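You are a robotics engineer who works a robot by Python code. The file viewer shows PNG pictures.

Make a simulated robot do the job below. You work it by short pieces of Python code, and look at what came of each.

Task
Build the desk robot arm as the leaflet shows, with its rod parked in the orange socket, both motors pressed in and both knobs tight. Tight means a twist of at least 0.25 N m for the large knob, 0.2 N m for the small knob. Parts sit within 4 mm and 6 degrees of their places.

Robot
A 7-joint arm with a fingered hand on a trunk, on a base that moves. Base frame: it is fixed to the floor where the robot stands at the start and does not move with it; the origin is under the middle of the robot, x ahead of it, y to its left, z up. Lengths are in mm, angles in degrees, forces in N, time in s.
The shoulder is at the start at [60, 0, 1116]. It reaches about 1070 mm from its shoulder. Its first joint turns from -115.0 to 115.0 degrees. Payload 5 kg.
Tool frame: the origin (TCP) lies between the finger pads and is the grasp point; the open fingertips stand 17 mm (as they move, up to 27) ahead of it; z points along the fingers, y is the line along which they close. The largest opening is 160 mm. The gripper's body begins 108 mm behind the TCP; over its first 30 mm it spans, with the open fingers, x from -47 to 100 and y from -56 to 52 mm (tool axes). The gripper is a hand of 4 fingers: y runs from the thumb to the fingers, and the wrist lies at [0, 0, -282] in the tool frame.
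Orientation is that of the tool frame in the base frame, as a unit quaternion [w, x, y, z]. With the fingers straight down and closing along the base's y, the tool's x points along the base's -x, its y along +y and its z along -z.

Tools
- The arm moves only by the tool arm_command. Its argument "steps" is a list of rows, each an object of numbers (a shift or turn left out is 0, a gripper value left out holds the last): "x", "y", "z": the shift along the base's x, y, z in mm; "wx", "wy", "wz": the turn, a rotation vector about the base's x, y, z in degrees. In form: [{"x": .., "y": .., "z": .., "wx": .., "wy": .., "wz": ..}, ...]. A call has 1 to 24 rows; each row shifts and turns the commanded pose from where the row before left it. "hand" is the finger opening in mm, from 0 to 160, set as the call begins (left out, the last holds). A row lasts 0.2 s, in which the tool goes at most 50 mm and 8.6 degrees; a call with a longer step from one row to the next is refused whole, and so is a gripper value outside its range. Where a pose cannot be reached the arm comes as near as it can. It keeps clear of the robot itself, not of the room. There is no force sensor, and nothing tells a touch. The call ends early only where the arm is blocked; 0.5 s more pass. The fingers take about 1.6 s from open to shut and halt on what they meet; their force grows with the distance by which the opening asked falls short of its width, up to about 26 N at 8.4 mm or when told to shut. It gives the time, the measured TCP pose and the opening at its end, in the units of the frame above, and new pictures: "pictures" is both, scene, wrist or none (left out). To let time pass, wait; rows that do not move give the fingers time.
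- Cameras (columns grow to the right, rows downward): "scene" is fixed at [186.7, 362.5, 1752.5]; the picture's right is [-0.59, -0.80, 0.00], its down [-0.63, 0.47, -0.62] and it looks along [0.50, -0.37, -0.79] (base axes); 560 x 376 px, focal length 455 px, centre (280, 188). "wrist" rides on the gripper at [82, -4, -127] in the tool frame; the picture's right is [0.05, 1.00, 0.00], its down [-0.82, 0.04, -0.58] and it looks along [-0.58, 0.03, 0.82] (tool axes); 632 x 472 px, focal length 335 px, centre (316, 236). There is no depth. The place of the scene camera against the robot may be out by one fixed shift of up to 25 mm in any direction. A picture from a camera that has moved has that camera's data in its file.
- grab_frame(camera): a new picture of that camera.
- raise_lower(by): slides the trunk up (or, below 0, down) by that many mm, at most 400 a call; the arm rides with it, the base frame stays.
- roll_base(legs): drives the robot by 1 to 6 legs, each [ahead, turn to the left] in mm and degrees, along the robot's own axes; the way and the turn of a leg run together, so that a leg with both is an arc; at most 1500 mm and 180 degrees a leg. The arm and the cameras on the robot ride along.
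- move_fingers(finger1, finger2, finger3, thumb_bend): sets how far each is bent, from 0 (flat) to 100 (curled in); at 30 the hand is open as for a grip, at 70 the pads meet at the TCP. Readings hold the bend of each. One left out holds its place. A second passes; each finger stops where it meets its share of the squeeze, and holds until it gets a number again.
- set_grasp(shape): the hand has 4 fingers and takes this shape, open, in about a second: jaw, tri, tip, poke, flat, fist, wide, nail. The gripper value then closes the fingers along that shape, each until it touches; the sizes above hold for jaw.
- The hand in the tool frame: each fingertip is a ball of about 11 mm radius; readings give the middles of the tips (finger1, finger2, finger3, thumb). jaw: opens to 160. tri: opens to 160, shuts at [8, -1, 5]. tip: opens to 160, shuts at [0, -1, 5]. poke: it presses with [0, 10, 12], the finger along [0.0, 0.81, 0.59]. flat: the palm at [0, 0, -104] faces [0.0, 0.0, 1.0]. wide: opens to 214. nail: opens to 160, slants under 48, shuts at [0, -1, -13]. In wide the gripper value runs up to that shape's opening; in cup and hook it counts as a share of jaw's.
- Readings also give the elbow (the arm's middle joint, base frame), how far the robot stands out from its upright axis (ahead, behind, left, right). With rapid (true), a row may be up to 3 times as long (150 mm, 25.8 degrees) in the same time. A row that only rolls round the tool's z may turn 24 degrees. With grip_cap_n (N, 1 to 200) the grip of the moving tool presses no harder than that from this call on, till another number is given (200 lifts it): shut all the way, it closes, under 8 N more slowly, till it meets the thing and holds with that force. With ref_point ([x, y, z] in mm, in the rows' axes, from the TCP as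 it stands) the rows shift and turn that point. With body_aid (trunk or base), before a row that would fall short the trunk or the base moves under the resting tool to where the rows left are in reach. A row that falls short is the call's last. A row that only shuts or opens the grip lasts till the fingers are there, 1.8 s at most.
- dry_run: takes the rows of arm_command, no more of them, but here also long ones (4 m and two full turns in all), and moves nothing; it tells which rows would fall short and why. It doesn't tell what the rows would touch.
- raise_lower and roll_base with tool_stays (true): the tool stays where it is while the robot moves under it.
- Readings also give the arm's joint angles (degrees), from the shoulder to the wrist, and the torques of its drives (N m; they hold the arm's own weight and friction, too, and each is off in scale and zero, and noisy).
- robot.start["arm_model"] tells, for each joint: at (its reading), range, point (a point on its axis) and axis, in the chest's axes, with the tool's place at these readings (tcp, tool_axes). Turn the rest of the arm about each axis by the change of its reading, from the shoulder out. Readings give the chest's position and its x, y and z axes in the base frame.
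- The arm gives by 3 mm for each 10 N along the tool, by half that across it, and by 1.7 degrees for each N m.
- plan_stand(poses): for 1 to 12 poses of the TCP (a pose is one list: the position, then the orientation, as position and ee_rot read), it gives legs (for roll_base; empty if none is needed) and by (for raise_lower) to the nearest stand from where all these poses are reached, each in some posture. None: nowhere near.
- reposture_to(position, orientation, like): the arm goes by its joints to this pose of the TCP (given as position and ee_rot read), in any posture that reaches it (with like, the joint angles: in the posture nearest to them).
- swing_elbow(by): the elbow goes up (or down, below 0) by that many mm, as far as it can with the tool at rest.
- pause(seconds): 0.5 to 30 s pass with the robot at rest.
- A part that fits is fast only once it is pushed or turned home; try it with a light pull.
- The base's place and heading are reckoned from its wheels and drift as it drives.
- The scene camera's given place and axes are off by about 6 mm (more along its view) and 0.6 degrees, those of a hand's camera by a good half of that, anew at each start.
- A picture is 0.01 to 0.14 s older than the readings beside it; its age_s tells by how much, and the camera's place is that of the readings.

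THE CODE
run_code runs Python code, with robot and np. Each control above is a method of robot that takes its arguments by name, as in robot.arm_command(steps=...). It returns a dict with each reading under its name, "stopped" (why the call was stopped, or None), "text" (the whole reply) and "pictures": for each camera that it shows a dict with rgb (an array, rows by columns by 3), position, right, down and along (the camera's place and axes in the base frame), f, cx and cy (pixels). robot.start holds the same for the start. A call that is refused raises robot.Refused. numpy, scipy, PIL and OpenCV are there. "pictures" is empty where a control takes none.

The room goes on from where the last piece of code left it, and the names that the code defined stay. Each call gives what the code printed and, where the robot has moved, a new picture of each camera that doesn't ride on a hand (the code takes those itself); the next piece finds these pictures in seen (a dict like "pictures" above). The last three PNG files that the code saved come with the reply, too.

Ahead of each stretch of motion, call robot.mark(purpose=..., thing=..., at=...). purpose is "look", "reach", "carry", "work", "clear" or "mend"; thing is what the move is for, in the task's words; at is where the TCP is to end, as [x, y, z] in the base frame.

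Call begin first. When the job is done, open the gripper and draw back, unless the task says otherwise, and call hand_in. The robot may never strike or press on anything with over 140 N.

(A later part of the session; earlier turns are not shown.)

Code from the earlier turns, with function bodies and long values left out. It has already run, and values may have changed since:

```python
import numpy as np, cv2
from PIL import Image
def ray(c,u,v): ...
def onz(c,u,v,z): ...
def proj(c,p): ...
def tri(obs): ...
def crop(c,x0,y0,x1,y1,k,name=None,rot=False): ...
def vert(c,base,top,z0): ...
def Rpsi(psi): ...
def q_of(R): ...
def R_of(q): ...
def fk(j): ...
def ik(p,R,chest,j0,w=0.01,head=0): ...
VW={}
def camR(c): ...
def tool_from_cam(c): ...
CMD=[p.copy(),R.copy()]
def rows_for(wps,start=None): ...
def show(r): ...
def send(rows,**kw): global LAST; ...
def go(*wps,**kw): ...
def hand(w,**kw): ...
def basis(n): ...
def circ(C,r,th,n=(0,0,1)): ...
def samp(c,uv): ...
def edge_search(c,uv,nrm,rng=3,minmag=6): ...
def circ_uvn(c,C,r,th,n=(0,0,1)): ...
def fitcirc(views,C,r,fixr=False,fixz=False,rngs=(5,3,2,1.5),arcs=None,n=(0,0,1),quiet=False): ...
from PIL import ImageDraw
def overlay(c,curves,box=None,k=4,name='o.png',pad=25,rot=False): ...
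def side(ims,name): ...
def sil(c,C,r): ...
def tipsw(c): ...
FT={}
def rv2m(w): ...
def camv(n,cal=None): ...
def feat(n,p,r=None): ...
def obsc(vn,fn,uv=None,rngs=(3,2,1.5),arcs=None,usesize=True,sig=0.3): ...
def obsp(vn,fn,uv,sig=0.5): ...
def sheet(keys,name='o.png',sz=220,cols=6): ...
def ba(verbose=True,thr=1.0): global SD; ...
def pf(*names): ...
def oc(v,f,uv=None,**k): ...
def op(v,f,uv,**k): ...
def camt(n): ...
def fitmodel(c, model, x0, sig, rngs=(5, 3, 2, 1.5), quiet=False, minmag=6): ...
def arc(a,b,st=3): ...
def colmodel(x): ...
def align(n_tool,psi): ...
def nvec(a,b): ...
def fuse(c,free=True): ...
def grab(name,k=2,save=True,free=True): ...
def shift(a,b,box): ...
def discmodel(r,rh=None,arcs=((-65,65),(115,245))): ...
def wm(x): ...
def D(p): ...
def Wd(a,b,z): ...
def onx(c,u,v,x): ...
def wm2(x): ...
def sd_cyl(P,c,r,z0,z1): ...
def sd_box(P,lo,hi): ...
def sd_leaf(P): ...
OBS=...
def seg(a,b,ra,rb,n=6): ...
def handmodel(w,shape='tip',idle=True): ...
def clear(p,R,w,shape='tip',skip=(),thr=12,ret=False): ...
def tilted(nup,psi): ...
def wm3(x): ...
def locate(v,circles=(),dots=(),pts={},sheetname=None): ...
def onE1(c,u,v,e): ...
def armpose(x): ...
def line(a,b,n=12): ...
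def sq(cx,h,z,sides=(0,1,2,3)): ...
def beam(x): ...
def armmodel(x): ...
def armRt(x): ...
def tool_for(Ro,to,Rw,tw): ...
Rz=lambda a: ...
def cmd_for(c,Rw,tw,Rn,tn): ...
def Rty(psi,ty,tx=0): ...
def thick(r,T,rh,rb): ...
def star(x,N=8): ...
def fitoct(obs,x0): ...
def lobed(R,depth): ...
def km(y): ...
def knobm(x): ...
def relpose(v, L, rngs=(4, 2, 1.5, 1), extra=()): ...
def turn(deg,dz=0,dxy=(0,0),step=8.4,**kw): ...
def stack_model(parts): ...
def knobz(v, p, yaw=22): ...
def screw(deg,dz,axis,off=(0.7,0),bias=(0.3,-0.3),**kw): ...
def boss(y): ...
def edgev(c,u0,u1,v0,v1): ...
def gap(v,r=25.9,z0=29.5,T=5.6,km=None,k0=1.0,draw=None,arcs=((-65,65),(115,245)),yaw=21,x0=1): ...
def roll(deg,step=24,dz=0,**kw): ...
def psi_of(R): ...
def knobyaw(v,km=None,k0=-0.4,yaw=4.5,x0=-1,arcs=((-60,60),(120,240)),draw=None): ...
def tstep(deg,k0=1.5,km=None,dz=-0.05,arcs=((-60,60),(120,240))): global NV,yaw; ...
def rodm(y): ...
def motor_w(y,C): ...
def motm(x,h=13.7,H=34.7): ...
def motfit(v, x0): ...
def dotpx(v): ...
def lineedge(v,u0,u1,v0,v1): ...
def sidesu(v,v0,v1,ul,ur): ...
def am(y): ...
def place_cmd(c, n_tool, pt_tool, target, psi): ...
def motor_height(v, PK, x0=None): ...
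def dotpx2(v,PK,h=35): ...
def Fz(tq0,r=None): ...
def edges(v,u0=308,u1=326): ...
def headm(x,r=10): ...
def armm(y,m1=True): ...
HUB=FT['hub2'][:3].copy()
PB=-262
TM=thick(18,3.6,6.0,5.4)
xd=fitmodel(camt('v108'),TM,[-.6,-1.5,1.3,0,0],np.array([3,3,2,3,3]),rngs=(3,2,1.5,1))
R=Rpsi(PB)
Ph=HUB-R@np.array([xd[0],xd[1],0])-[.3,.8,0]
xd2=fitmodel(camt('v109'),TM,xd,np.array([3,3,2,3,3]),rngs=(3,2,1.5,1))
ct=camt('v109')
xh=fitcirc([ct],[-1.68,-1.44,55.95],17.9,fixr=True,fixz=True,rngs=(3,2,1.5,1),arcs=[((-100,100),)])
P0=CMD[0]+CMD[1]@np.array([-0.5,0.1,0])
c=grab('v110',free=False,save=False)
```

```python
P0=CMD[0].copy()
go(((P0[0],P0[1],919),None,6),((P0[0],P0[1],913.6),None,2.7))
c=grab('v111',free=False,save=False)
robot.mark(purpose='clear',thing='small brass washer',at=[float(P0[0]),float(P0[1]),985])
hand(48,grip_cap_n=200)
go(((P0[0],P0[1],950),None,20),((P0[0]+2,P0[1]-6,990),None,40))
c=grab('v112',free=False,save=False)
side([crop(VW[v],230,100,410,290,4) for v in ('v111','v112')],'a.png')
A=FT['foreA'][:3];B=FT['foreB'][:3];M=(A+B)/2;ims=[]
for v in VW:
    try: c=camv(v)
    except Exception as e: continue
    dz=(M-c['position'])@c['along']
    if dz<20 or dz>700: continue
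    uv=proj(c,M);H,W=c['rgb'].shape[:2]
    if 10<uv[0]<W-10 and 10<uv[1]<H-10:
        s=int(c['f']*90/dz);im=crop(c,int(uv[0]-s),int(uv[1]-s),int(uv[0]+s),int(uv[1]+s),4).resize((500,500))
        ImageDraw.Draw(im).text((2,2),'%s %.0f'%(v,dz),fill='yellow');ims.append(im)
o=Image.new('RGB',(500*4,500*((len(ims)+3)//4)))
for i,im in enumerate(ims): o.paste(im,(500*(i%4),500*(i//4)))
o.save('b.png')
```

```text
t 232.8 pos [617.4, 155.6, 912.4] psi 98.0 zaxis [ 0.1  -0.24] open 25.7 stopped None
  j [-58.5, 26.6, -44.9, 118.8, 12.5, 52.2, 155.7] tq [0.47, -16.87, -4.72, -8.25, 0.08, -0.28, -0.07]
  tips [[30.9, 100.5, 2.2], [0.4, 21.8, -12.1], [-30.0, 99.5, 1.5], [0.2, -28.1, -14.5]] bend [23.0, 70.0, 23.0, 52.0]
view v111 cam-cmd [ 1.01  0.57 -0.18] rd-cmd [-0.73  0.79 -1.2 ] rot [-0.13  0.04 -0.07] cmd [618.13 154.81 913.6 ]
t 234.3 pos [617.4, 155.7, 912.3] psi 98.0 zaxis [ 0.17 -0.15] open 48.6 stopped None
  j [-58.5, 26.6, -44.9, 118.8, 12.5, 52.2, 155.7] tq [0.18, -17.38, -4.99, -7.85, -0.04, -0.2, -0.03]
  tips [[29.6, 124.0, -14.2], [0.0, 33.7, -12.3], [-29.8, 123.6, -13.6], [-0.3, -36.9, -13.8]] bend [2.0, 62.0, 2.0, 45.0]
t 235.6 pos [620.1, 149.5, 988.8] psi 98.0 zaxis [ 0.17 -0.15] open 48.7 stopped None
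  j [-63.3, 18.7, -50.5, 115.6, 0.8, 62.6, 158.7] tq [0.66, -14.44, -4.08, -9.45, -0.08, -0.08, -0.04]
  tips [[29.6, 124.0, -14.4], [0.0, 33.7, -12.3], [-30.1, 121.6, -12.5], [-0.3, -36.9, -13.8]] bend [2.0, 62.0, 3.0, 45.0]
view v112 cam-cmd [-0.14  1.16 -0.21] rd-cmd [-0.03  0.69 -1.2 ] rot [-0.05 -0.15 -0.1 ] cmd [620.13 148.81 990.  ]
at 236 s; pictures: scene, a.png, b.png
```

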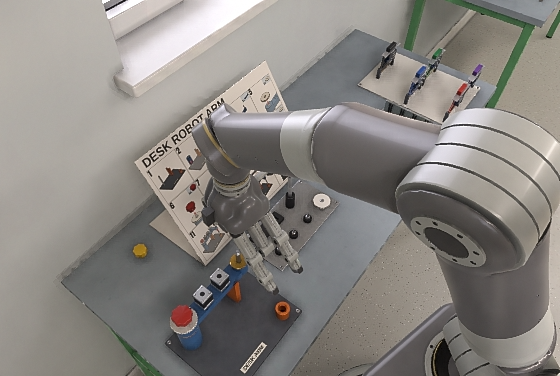

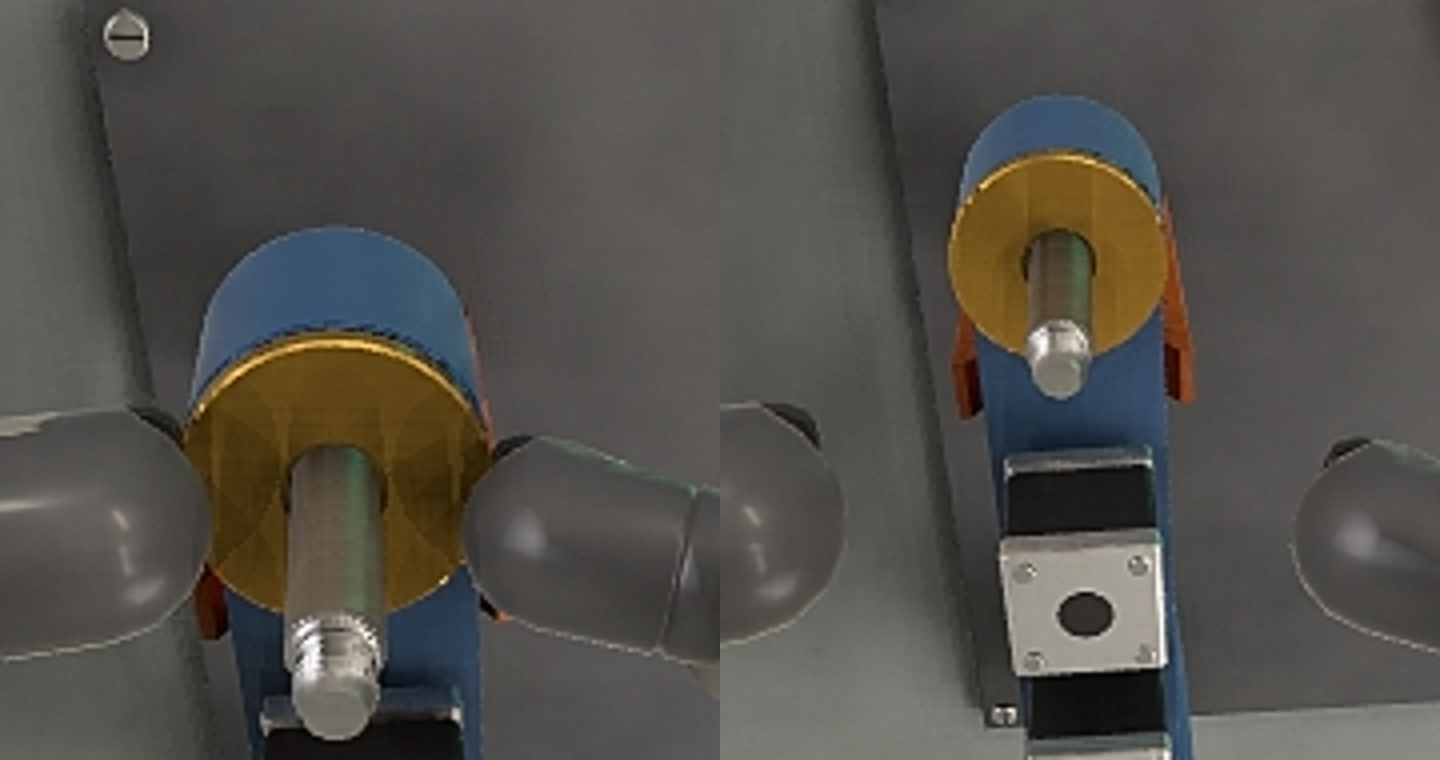

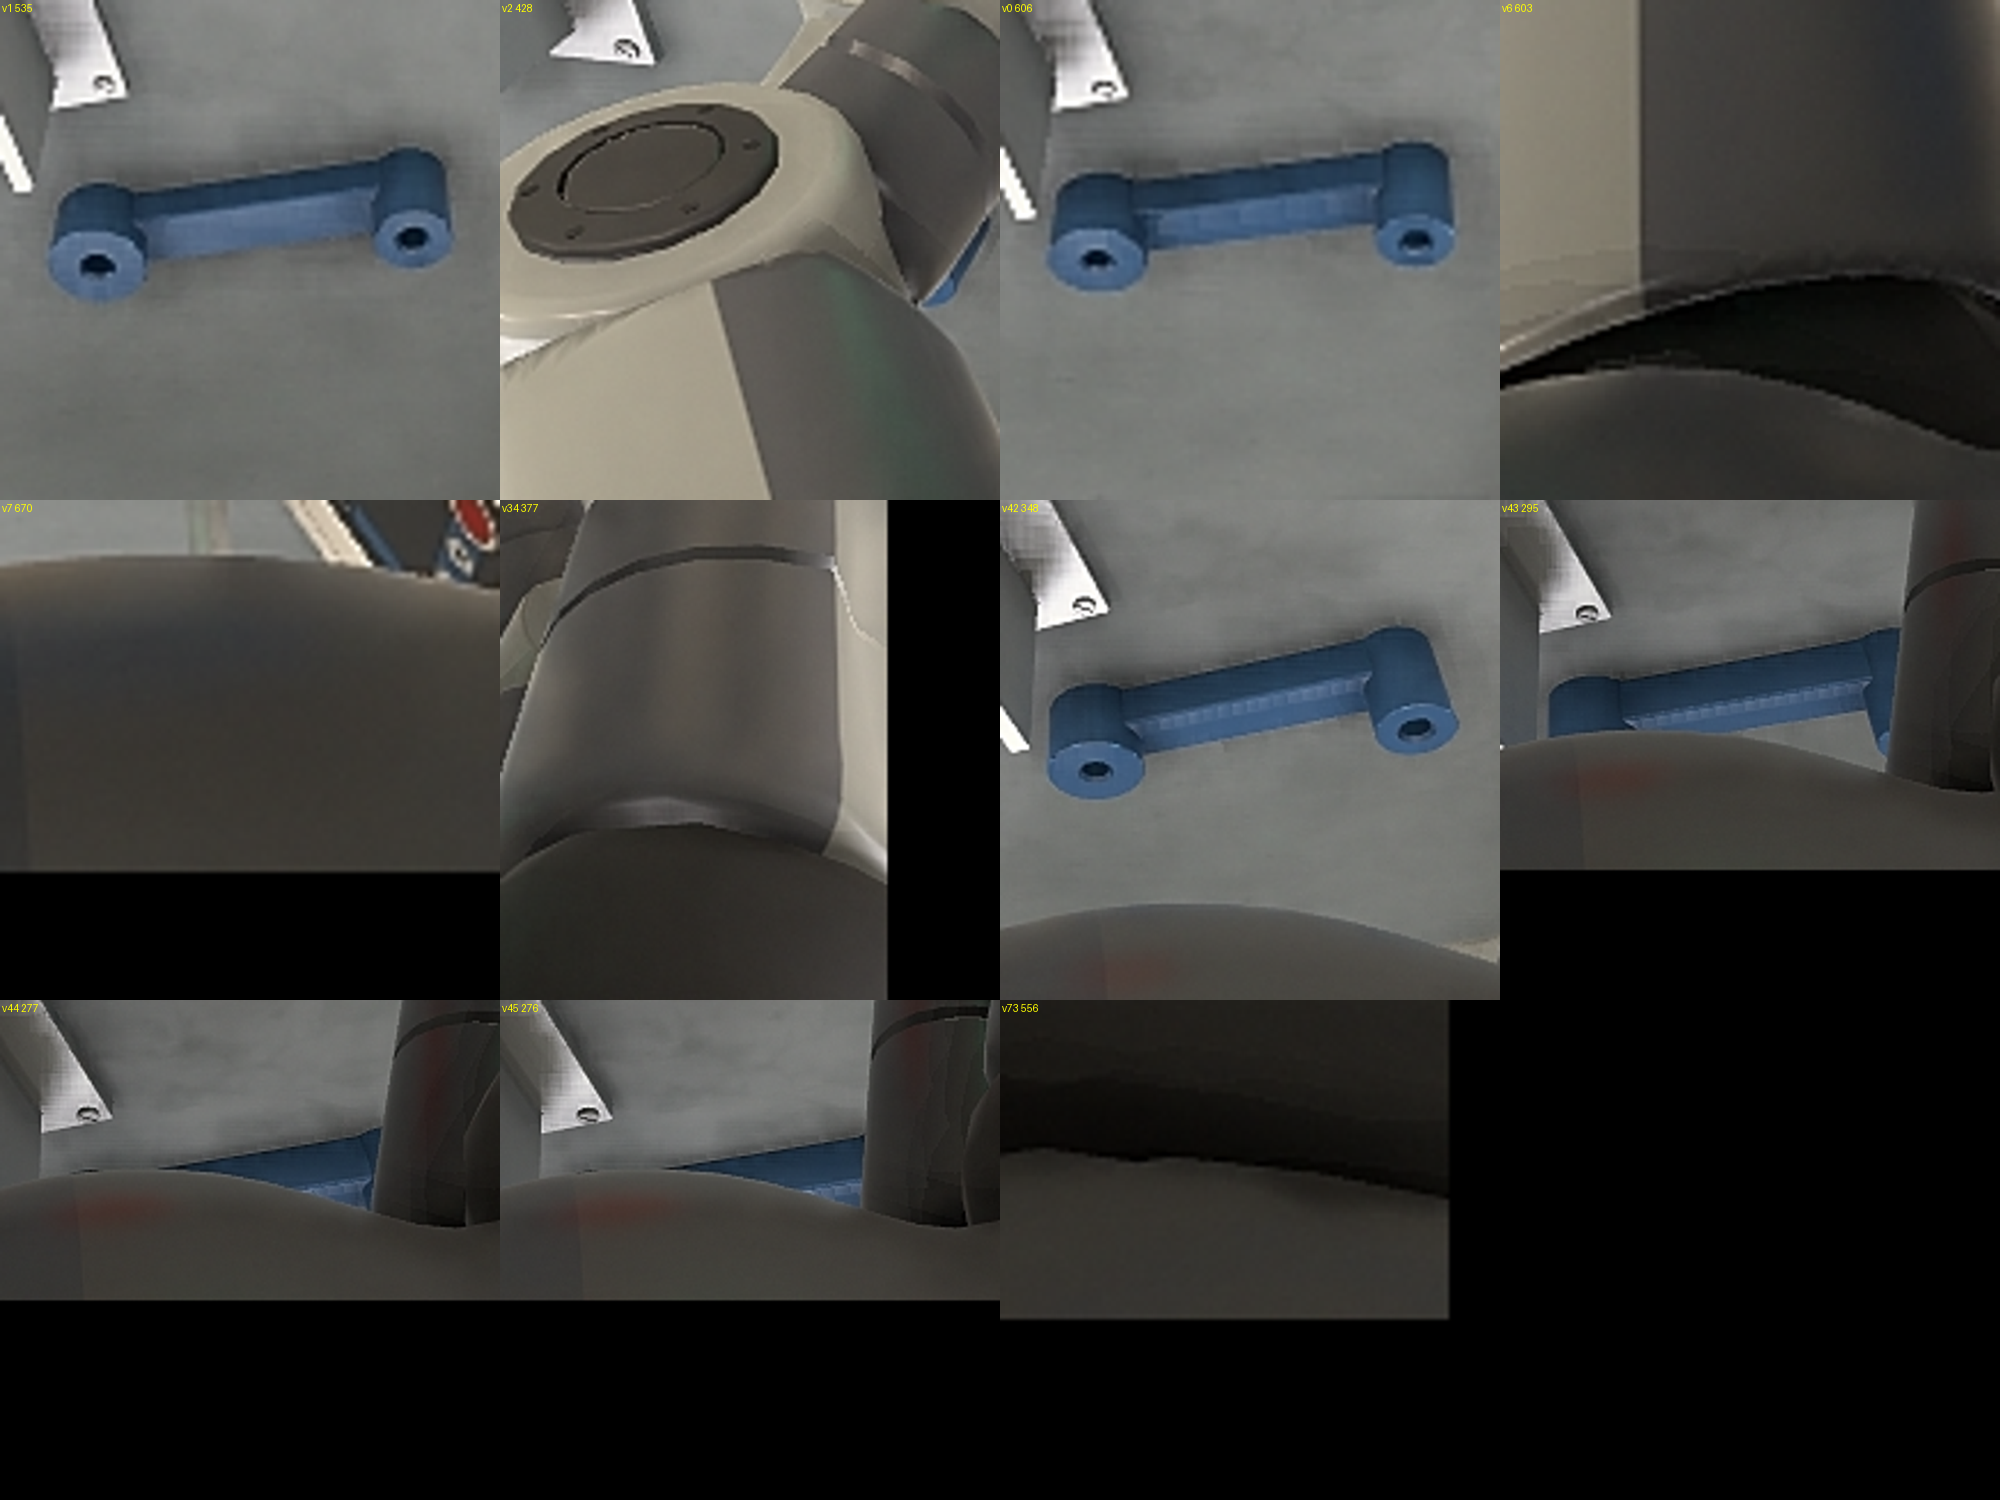

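```python
A=FT['foreA'][:3].copy();B=FT['foreB'][:3].copy();u=(B-A)*[1,1,0];Lf=np.linalg.norm(u);u/=Lf;w=np.array([-u[1],u[0],0]);print(A,B,Lf,D(A),D(B),np.degrees(np.arctan2(u[1],u[0])))
A0=A*[1,1,0]
def beamm(y):
    h,zt,zb=y
    L=[line(A0+u*25+w*h+[0,0,zt],A0+u*92+w*h+[0,0,zt],14),line(A0+u*25-w*h+[0,0,zt],A0+u*92-w*h+[0,0,zt],14),line(A0+u*25+w*h+[0,0,zb],A0+u*92+w*h+[0,0,zb],14)]
    return L
cs=[camv('v42'),camv('v1')]
y=fitmodel(cs,lambda y:[beamm(y)]*2,[11,812,796],np.array([3,3,2]),rngs=(3,2,1.5,1),minmag=3)
side([overlay(c,beamm(y)+[circ(A,18,arc(0,350,10)),circ(B,14,arc(0,350,10))],k=None,pad=8,name=None).resize((900,500)) for c in cs],'a.png')
```

```text
[ 871.4  -389.78  819.81] [ 846.08 -277.1   827.54] 115.4929974477372 [ 735.55 -608.48  819.81] [ 741.26 -493.12  827.54] 102.66570624340355
fit [ 10.32 809.58 794.2 ] med 0.08 n 85
at 236 s; pictures: a.png
```

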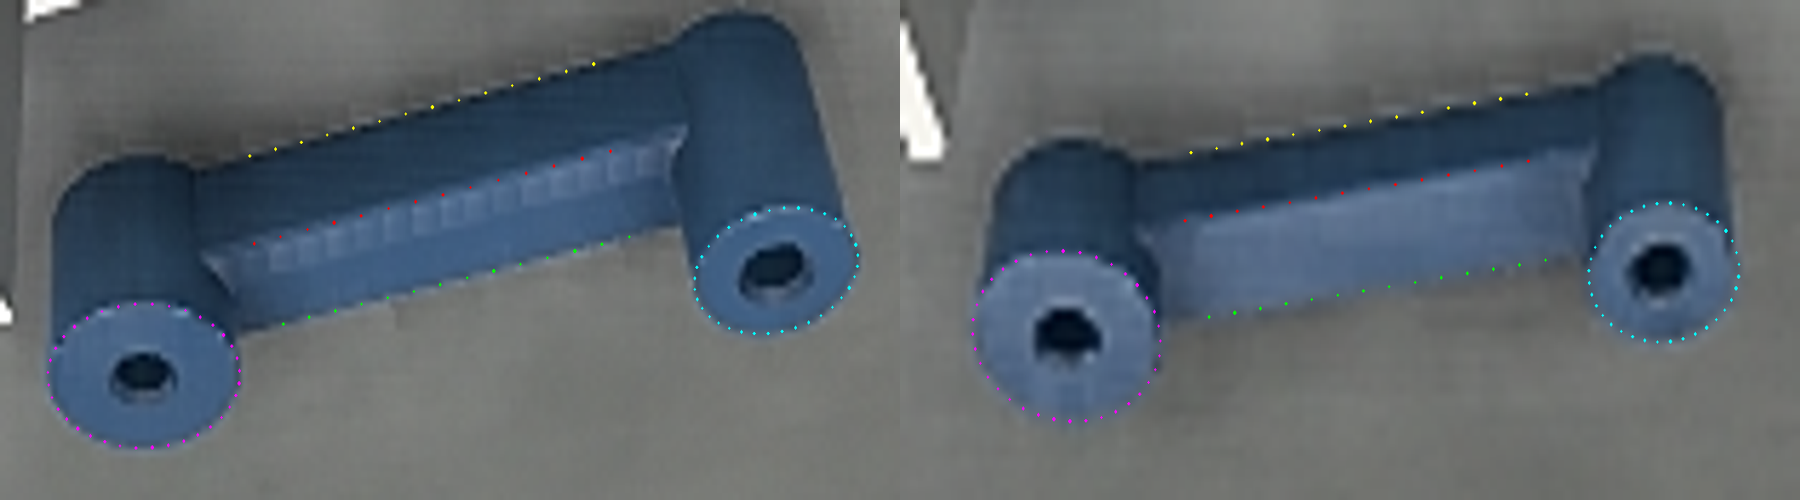

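```python
OBS.pop('bS',None)
OBS['arm']=lambda P:np.min([sd_box(P,(622.5,-15,878),(656.5,144,897)),sd_cyl(P,(639.5,144.6),22,878,907),sd_cyl(P,(639.4,-15),18,878,911),sd_cyl(P,(639.4,-15),5,878,950)],0)
PF=-257.33;G=A0+59.5*u+[0,0,820]
wps=[(Wd(650,-100,995),-261,48),(Wd(680,-330,992),-259,48),(Wd(725,-480,950),PF,45),(G+[0,0,60],PF,40)]
for p,ps,_ in wps+[(G,PF,0)]: print(np.round(p),clear(np.array(p),Rpsi(ps),50,'jaw',thr=25,ret=True)[:4])
rows,_,_=rows_for(wps);print(len(rows),robot.dry_run(steps=rows)['text'][:400])
robot.mark(purpose='reach',thing='forearm',at=[float(G[0]),float(G[1]),820])
LAST=robot.set_grasp(shape='jaw')
go(*wps,hand=44)
c=grab('v113')
c=locate('v113',circles=('foreA','foreB'),sheetname='a.png');print(FT['foreA'],FT['foreB'])
```

```text
[653.  77. 995.] []
[ 743. -136.  992.] []
[ 827. -269.  950.] []
[ 858. -332.  880.] []
[ 858. -332.  820.] [(-0.2, 'f1', 'desk'), (-0.2, 'f2', 'desk'), (-0.2, 'f3', 'desk'), (2.6, 'th', 'desk')]
14 every row is in reach
fingertips at the last pose, as now bent (base frame): [[744.0, -387.0, 894.0], [825.0, -338.0, 891.0], [732.0, -328.0, 891.0], [894.0, -323.0, 894.0]]
t 239.8 pos [857.6, -330.5, 877.9] psi 102.5 zaxis [-0.02  0.16] open 44.8 stopped None
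  j [12.5, 68.0, -37.6, 45.5, 9.7, 89.4, 101.8] tq [0.2, -33.95, -6.23, -9.36, -0.06, -0.15, 0.01]
  tips [[30.4, 32.9, 5.6], [0.6, 32.4, 6.0], [-29.0, 33.4, 6.0], [-0.2, -33.5, 3.7]] bend [59.0, 59.0, 59.0, 59.0]
view v113 cam-cmd [-1.35  1.53 -1.39] rd-cmd [-0.76  1.23 -2.1 ] rot [ 0.26  0.13 -0.21] cmd [ 858.36 -331.73  880.  ]
v113 res {'foreA': [-0.0, 0.0], 'foreB': [0.0, -0.2]} tcp-cmd [-0.53  0.25 -1.33]
[ 870.59 -389.41  820.7    17.94] [ 844.57 -277.02  829.     13.9 ]
at 240 s; pictures: scene, w_v113.png, a.png
```

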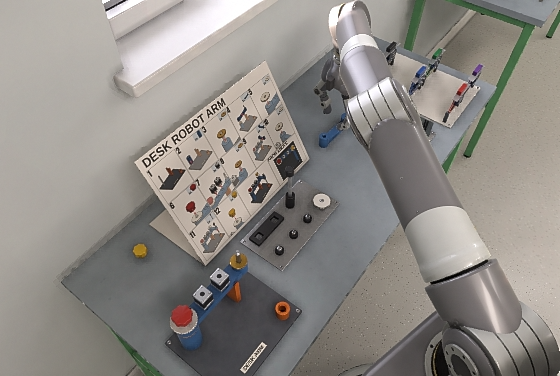

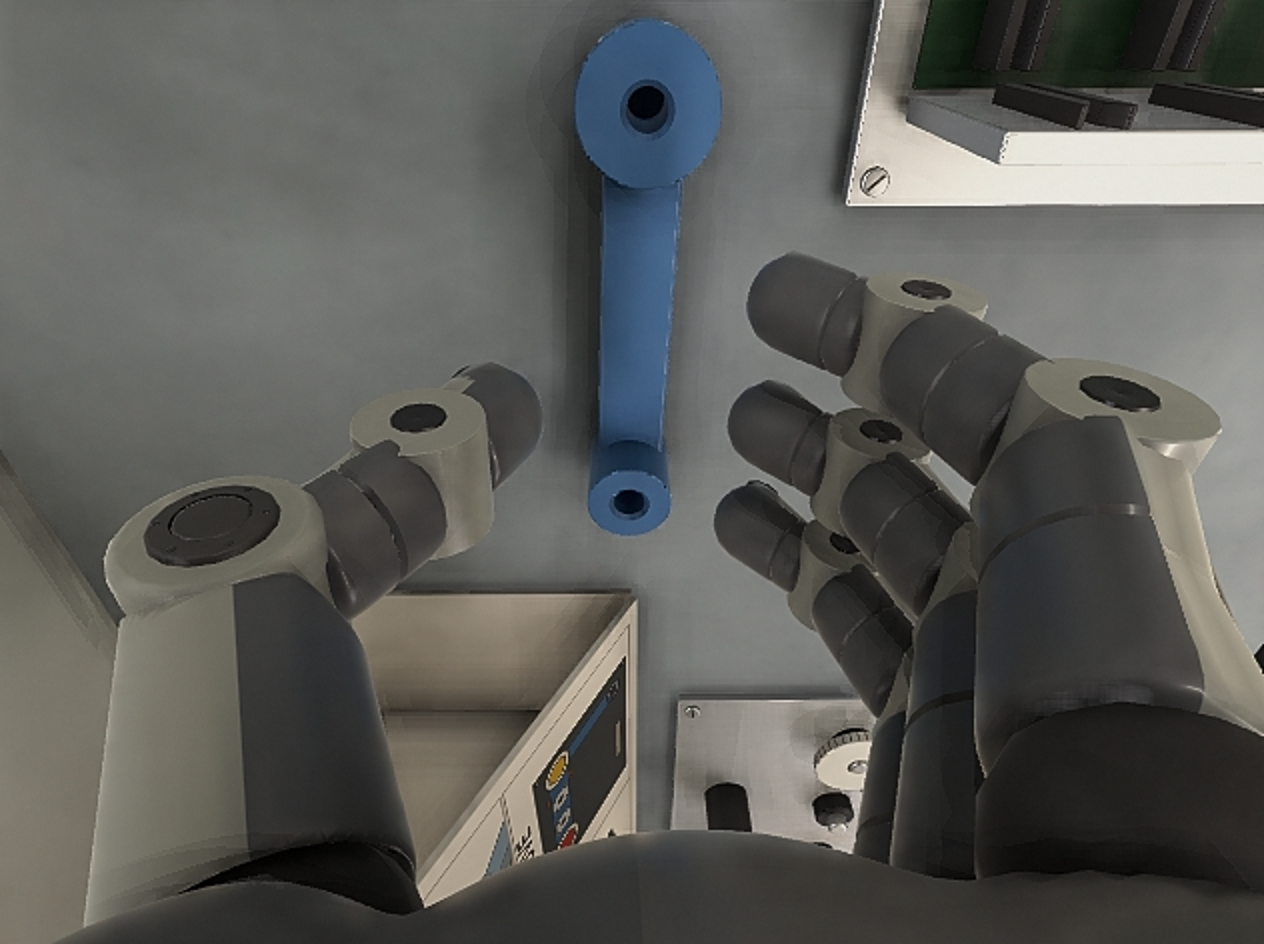

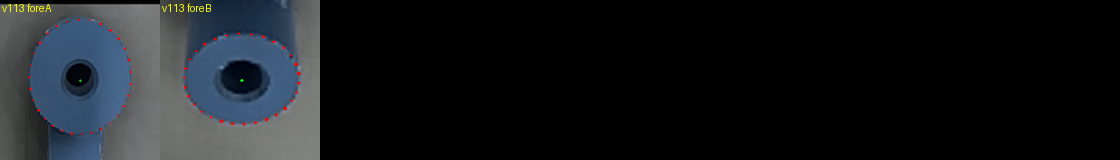

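```python
c=camv('v113');print({f:np.round(proj(c,FT[f][:3])*2) for f in ('k3','t2','t1')})
c=locate('v113',pts={'k3':(875,182),'t2':(692,712)});print(FT['foreA'],FT['foreB'],FT['k3'])
def forem(y,hb=10.,zt=14.,full=True):
    # y: centre of hub A's top (tool frame), rotation vector; x axis points from B to A, z down
    R=rv2m(y[3:6]);t=np.array(y[:3])
    L=[circ((0,0,0),17.9,arc(-140,140,5)),circ((0,0,0),6.3,arc(0,350,10)),circ((-115,0,-8),13.9,arc(0,354,6)),circ((-115,0,-8),6.3,arc(0,350,15))]
    if full: L+=[line((-24,-hb,24-zt),(-90,-hb,24-zt),16),line((-24,hb,24-zt),(-90,hb,24-zt),16)]
    return [P@R.T+t for P in L]
ct=camt('v113');At=c['R'].T@(FT['foreA'][:3]-c['p']);print(At,c['R'].T@(FT['foreB'][:3]-c['p']))
yf=fitmodel(ct,lambda y:forem(y,full=False),np.r_[At,0,0,0],np.array([2,2,2,.2,.2,2]),rngs=(3,2,1.5,1))
for zt in (12,14,16):
    yb=fitmodel(ct,lambda q:[P for P in forem(yf,q[0],zt)[4:]],[10],np.array([2]),rngs=(3,2,1.5,1),minmag=3)
overlay(ct,forem(yf,yb[0],16),box=[260,0,390,280],k=4,name='a.png')
A=FT['foreA'][:3].copy();B=FT['foreB'][:3].copy();u=(B-A)*[1,1,0];Lf=np.linalg.norm(u);u/=Lf;w=np.array([-u[1],u[0],0]);A0=A*[1,1,0];print(Lf)
cs=[camv('v42'),camv('v1'),camv('v113')]
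y=fitmodel(cs,lambda y:[beamm(y),beamm(y),beamm(y)[:2]],[10,810,796],np.array([3,3,2]),rngs=(3,2,1.5,1),minmag=3)
```

```text
{'k3': array([872., 182.]), 't2': array([693., 713.]), 't1': array([920., 712.])}
v113 res {'k3': [-0.1, 0.1], 't2': [0.1, 0.1]} tcp-cmd [-0.64  0.33 -1.3 ]
[ 870.49 -389.33  820.94   17.92] [ 844.45 -277.03  829.22   13.88] [ 802.12 -387.08  801.99    4.  ]
[59.44  0.16 57.65] [-55.86   1.06  49.59]
fit [59.61  0.16 56.72  0.08 -0.02 -0.42] med 0.30 n 143
fit [10.87] med 0.29 n 28
fit [10.78] med 0.47 n 28
fit [10.67] med 0.57 n 26
115.28189109720367
fit [ 10.49 810.99 795.85] med 0.16 n 105
at 240 s; pictures: a.png
```

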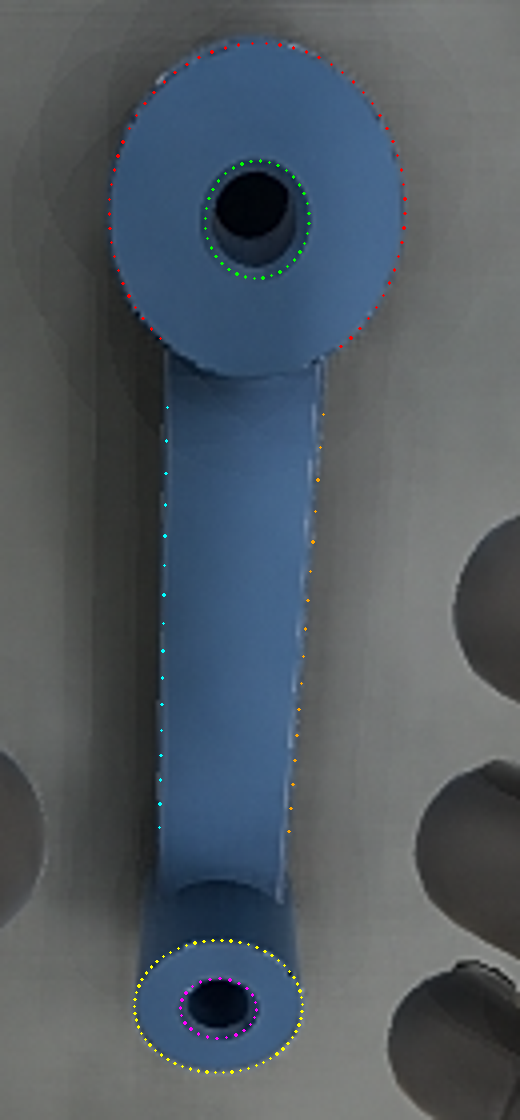

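```python
PF=-256.95;P0=CMD[0]+CMD[1]@np.array([0,1.1,0])
go(((P0[0],P0[1],835),PF,25),((P0[0],P0[1],824),None,6),hand=38)
tq0=np.array(LAST['joint torques'])
c=grab('v114',free=False);ct=camt('v114')
yf2=fitmodel(ct,lambda y:forem(y,10.5,14.5,full=False),[59.6,-.8,1.2,0,0,0],np.array([2,2,2,.2,.2,2]),rngs=(4,3,2,1.5,1))
overlay(ct,forem(yf2,10.5,14.5),box=[200,0,460,380],k=3,name='a.png')
```

```text
t 241.1 pos [856.2, -331.3, 823.1] psi 102.9 zaxis [0.05 0.25] open 36.9 stopped None
  j [12.6, 71.5, -36.3, 46.7, 12.8, 83.3, 103.1] tq [-0.13, -34.49, -6.4, -8.66, -0.01, -0.31, -0.05]
  tips [[30.4, 29.0, 6.9], [-0.5, 29.9, 6.6], [-30.2, 30.5, 6.7], [-0.1, -31.2, 4.1]] bend [61.0, 60.0, 60.0, 61.0]
view v114 cam-cmd [ 0.02  0.05 -0.03] rd-cmd [-1.08  0.67 -0.9 ] rot [ 0.31  0.09 -0.22] cmd [ 857.28 -331.97  824.  ]
fit [60.45  0.01  1.56  0.03 -0.07 -0.11] med 0.22 n 125
at 241 s; pictures: scene, w_v114.png, a.png
```

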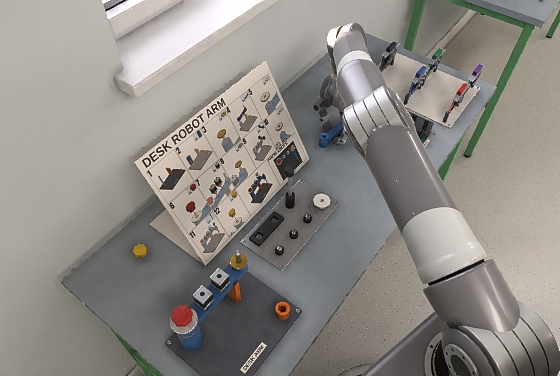

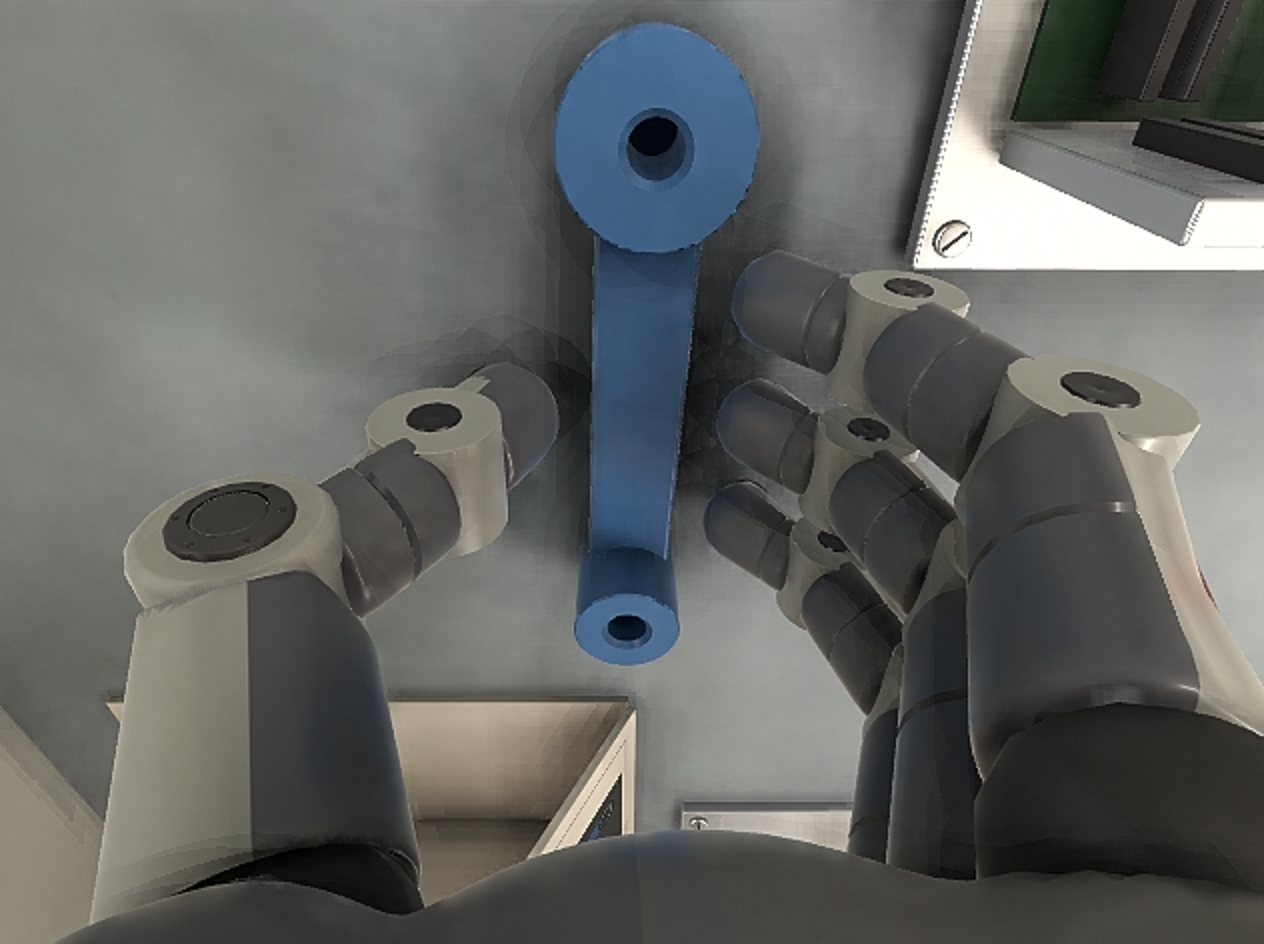

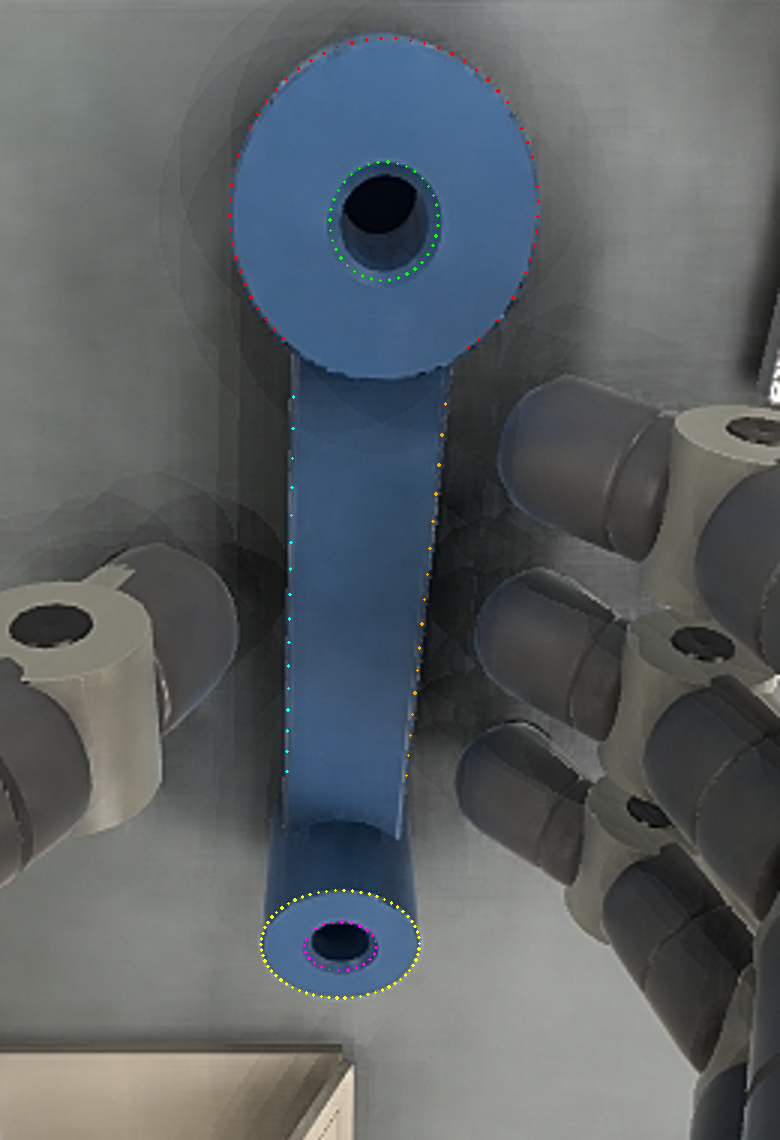

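```python
go((CMD[0]+CMD[1]@np.array([0,0.4,2.1]),None,3));print('F',Fz(tq0))
hand(6,grip_cap_n=15)
c=grab('v115',free=False,save=False);ct=camt('v115')
yf3=fitmodel(ct,lambda y:forem(y,10.5,14.5,full=False),[60.4,-.4,-.4,0,0,0],np.array([2,2,2,2,1,2]),rngs=(4,3,2,1.5,1))
robot.mark(purpose='carry',thing='forearm',at=[562,140.5,936])
go((CMD[0]+[0,0,16],None,5))
c=grab('v116',free=False,save=False);ct=camt('v116')
yf4=fitmodel(ct,lambda y:forem(y,10.5,14.5,full=False),yf3,np.array([2,2,2,3,2,2]),rngs=(4,3,2,1.5,1))
side([overlay(camt('v115'),forem(yf3,10.5,14.5),box=[220,0,440,360],k=3,name=None),overlay(ct,forem(yf4,10.5,14.5),box=[220,0,440,360],k=3,name=None)],'a.png')
```

```text
t 241.6 pos [856.4, -332.6, 820.7] psi 102.9 zaxis [0.05 0.25] open 37.3 stopped None
  j [12.7, 71.7, -36.2, 46.6, 12.9, 83.2, 103.2] tq [0.57, -34.04, -6.18, -9.11, -0.1, -0.31, -0.02]
  tips [[30.4, 29.0, 6.9], [-0.5, 29.9, 6.6], [-30.2, 30.5, 6.7], [-0.1, -31.2, 4.1]] bend [61.0, 60.0, 60.0, 61.0]
F 0.3452751660010727
t 242.9 pos [856.4, -332.6, 820.6] psi 102.9 zaxis [0.05 0.25] open 19.6 stopped None
  j [12.7, 71.7, -36.2, 46.6, 12.9, 83.2, 103.2] tq [0.32, -34.41, -6.38, -9.28, -0.09, -0.19, -0.06]
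  tips [[29.7, 19.6, 5.9], [0.7, 19.4, 6.5], [-29.8, 19.2, 5.6], [-0.3, -21.0, 3.1]] bend [66.0, 66.0, 66.0, 65.0]
view v115 cam-cmd [-0.24  0.18 -2.12] rd-cmd [-0.49 -0.54 -1.3 ] rot [ 0.17  0.13 -0.12] cmd [ 856.89 -332.06  821.9 ]
fit [60.15 -0.87 -0.6   0.76 -0.13 -0.77] med 0.19 n 125
t 244.1 pos [857.7, -333.0, 837.5] psi 102.9 zaxis [0.05 0.25] open 18.9 stopped None
  j [12.5, 70.4, -36.6, 46.7, 12.0, 84.7, 102.7] tq [0.66, -34.62, -6.6, -9.68, -0.18, -0.13, -0.08]
  tips [[29.7, 19.6, 5.9], [0.7, 19.4, 6.5], [-28.8, 19.2, 6.4], [-0.3, -21.0, 3.1]] bend [66.0, 66.0, 66.0, 65.0]
view v116 cam-cmd [-0.48  1.96 -0.45] rd-cmd [ 0.81 -0.94 -0.4 ] rot [ 0.1   0.02 -0.19] cmd [ 856.89 -332.06  837.9 ]
fit [59.93 -0.51 -0.88  1.47  0.28 -0.52] med 0.23 n 143
at 244 s; pictures: scene, a.png
```

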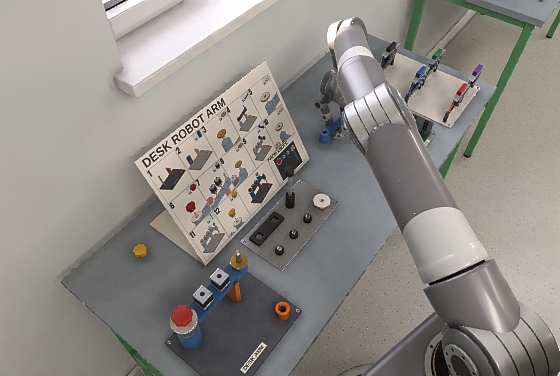

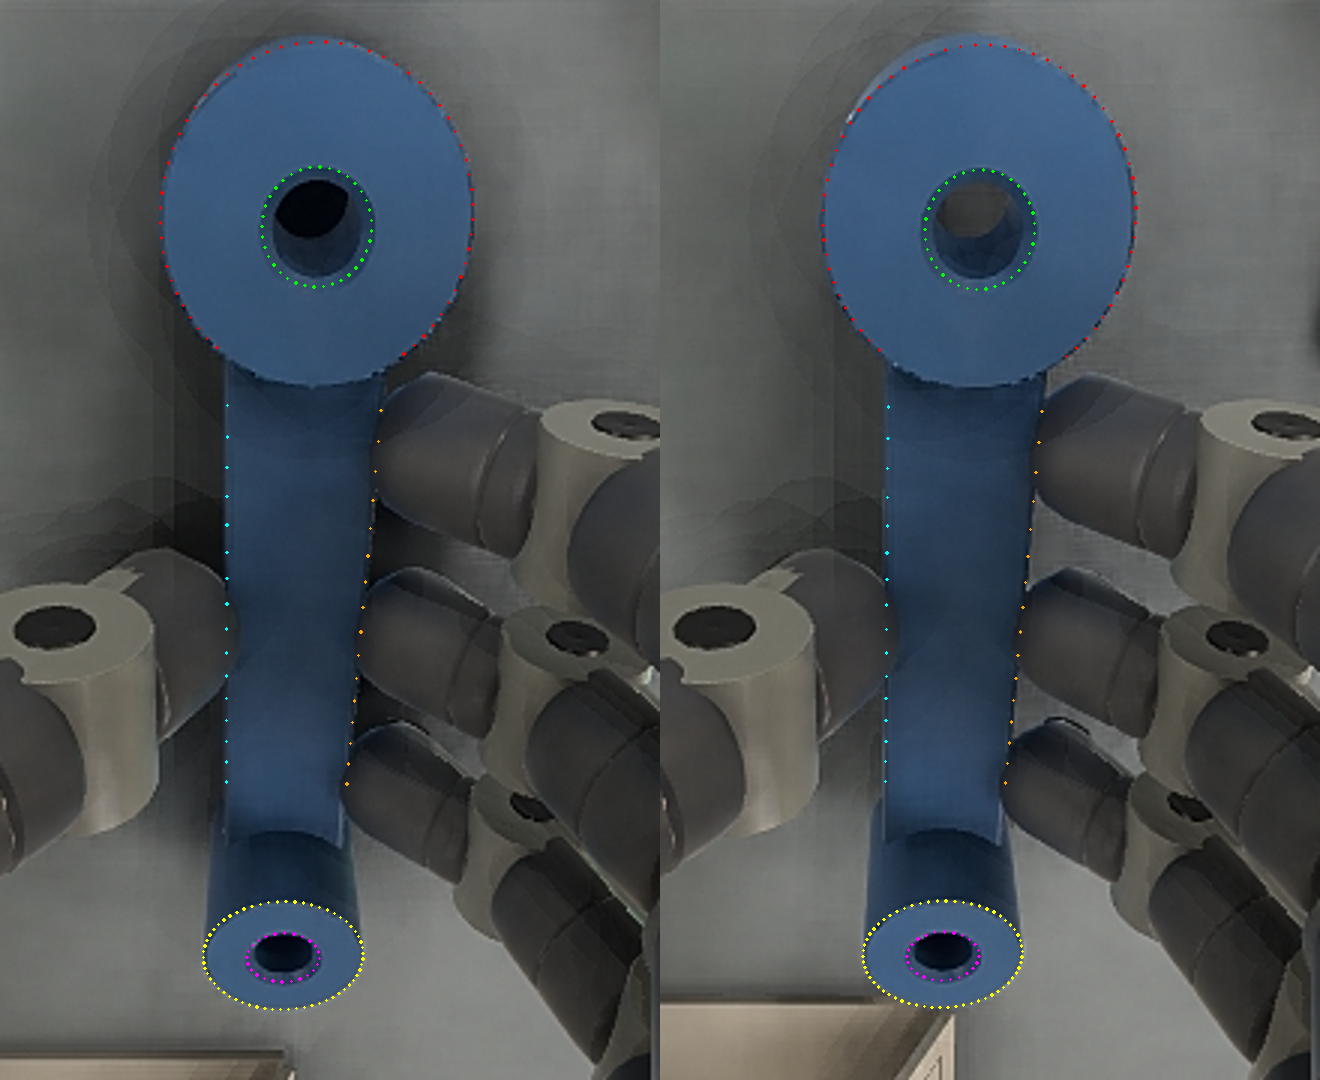

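```python
SK=FT['sock'][:3].copy();dv=(HUB-SK)*[1,1,0];print(np.linalg.norm(dv),np.degrees(np.arctan2(dv[1],dv[0])));dv/=np.linalg.norm(dv)
FY=np.degrees(np.arctan2(dv[1],dv[0]))  # heading of B->A
nF=rv2m(yf4[3:6])@np.array([0,0,1.]);PP=FY-180-0.52
Rn=align(nF,PP);Ab=np.array(yf4[:3])+24*nF
print('B->A heading',np.degrees(np.arctan2(*(Rn@rv2m(yf4[3:6])@[1,0,0])[[1,0]])))
Ph=HUB+[0,0,43.2+9]-Rn@Ab-[.4,.7,-1.0];print(Ph,D(Ph))
wps=[(CMD[0]+[-4,0,40],None,20),(Wd(715,-500,950),-250,35),(Wd(655,-350,1000),-222,38),(Wd(600,-130,1002),-180,38),(Ph+[0,0,14],Rn,32),(Ph,None,14)]
rows,_,_=rows_for(wps);print(len(rows),robot.dry_run(steps=rows)['text'][:200])
go(*wps)
c=grab('v117',free=False)
```

```text
114.80325892131088 15.603943043318967
B->A heading 15.603718703183208
[561.85 139.76 983.44] [578.76 -15.47 983.44]
22 every row is in reach
fingertips at the last pose, as now bent (base frame): [[596.0, 130.0, 977.0], [567.0, 122.0, 977.0], [538.0, 115.0, 977.0], [556.0, 161.0, 979.0]]
t 249.0 pos [562.0, 140.6, 982.6] psi -164.8 zaxis [ 0.07 -1.38] open 18.9 stopped None
  j [-39.1, 6.7, -18.4, 125.3, -14.1, 57.0, 79.7] tq [0.97, -14.21, -1.37, -9.22, -0.07, -0.26, -0.09]
  tips [[29.7, 19.6, 5.9], [0.7, 19.4, 6.5], [-28.8, 19.2, 6.4], [-0.3, -21.0, 3.1]] bend [66.0, 66.0, 66.0, 65.0]
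view v117 cam-cmd [-0.9   0.55 -0.97] rd-cmd [ 0.15  0.84 -0.84] rot [-0.    0.09  0.11] cmd [561.85 139.76 983.44]
at 249 s; pictures: scene, w_v117.png
```

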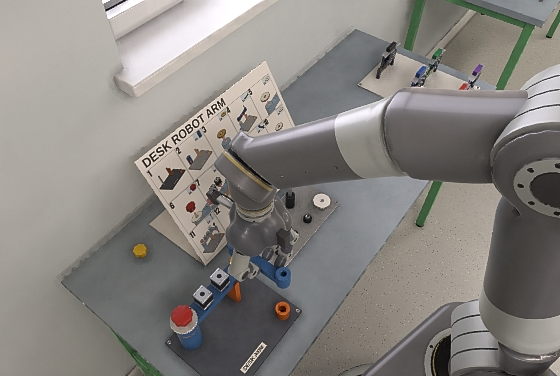

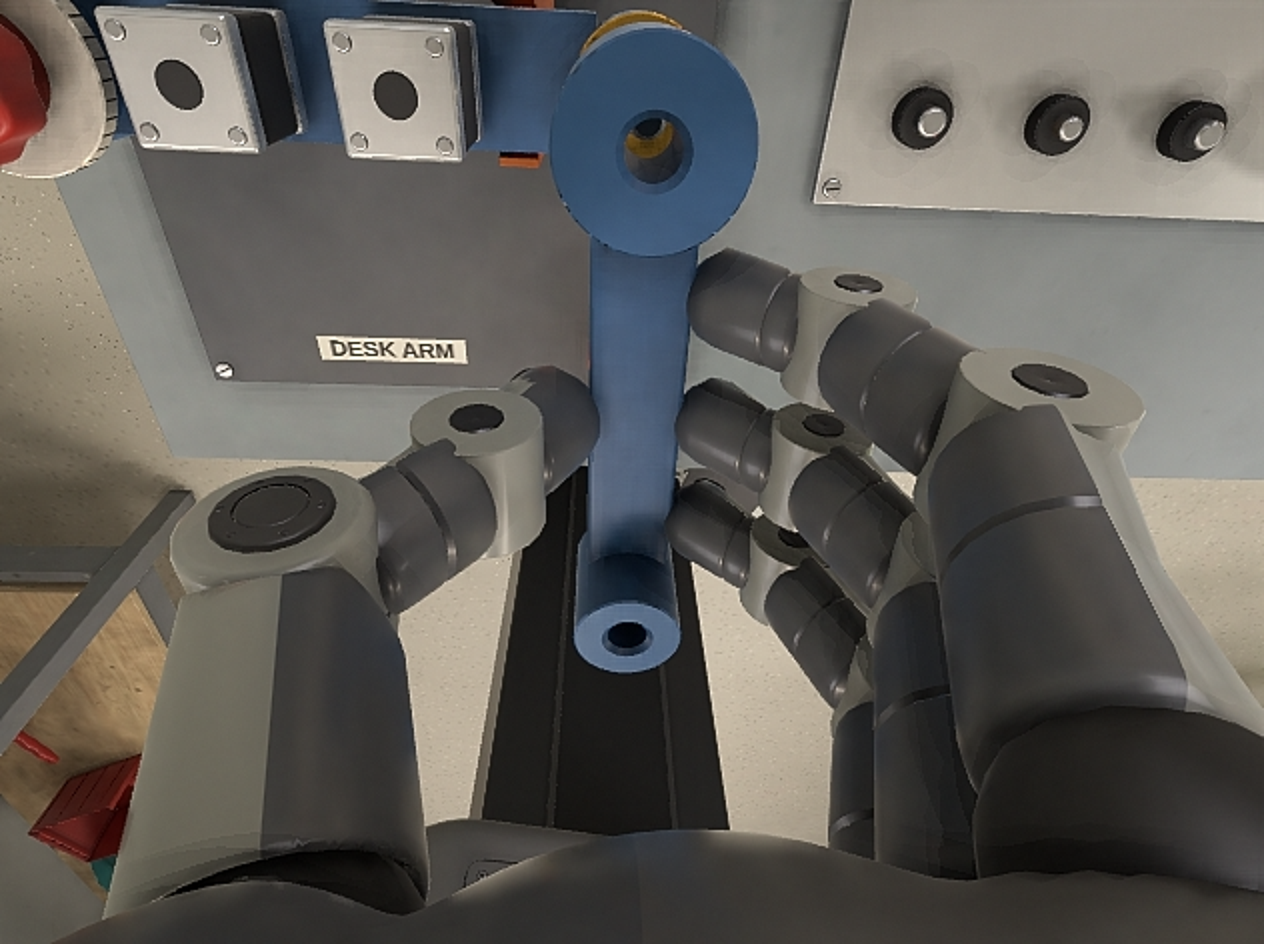

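```python
c=locate('v117',dots=('md1','md2'),pts={'p4':(224,371),'t3':(831,188)});ct=camt('v117')
def forem2(y):
    R=rv2m(y[3:6]);t=np.array(y[:3])
    L=[circ((0,0,0),17.9,arc(20,340,5)),circ((0,0,0),y[6],arc(0,350,10)),circ((-115,0,-8),13.9,arc(0,354,6)),circ((0,0,23),y[7],arc(105,255,10)),circ((0,0,1.5),y[7],arc(0,350,10))]
    L+=[line((-24,-10.6,9.5),(-45,-10.6,9.5),8),line((-75,-10.6,9.5),(-95,-10.6,9.5),8)]
    return [P@R.T+t for P in L]
y5=fitmodel(ct,forem2,np.r_[yf4,6.6,5.4],np.array([2,2,2,3,2,2,.4,.2]),rngs=(2,1.5,1),minmag=3)
y14=fitmodel(camt('v114'),forem2,np.r_[yf2,6.6,5.4],np.array([2,2,2,3,2,2,.4,.2]),rngs=(2,1.5,1),minmag=3)
pt=c['R'].T@(HUB+[0,0,43.2]-c['p']);nw=c['R'].T@np.array([0,0,-1.]);print('pin top',pt,'down',np.degrees(nw[:2]),'sock',c['R'].T@(SK-c['p']))
Rf=rv2m(y5[3:6]);print('hub bottom',y5[:3]+24*Rf[:,2],'axis',np.degrees(Rf[:2,2]))
overlay(ct,forem2(y5)+[circ(pt,3.3,arc(0,345,15))],box=[268,0,388,135],k=9,name='a.png')
```

```text
v117 res {'md1': [0.1, 0.0], 'md2': [-0.1, -0.1], 'p4': [-0.1, -0.1], 't3': [0.1, 0.1]} tcp-cmd [-0.3   0.94 -1.05]
fit [60.25 -0.41 -1.93  1.89  0.48 -0.27  6.65  5.13] med 0.13 n 208
fit [60.12  0.12  1.42  0.86  0.15 -0.01  6.7   5.17] med 0.20 n 210
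pin top [60.73 -0.86 32.01] down [ 0.33 -1.45] sock [-53.4   -2.9  149.02]
hub bottom [60.45 -1.2  22.06] axis [ 0.47 -1.89]
at 249 s; pictures: a.png
```

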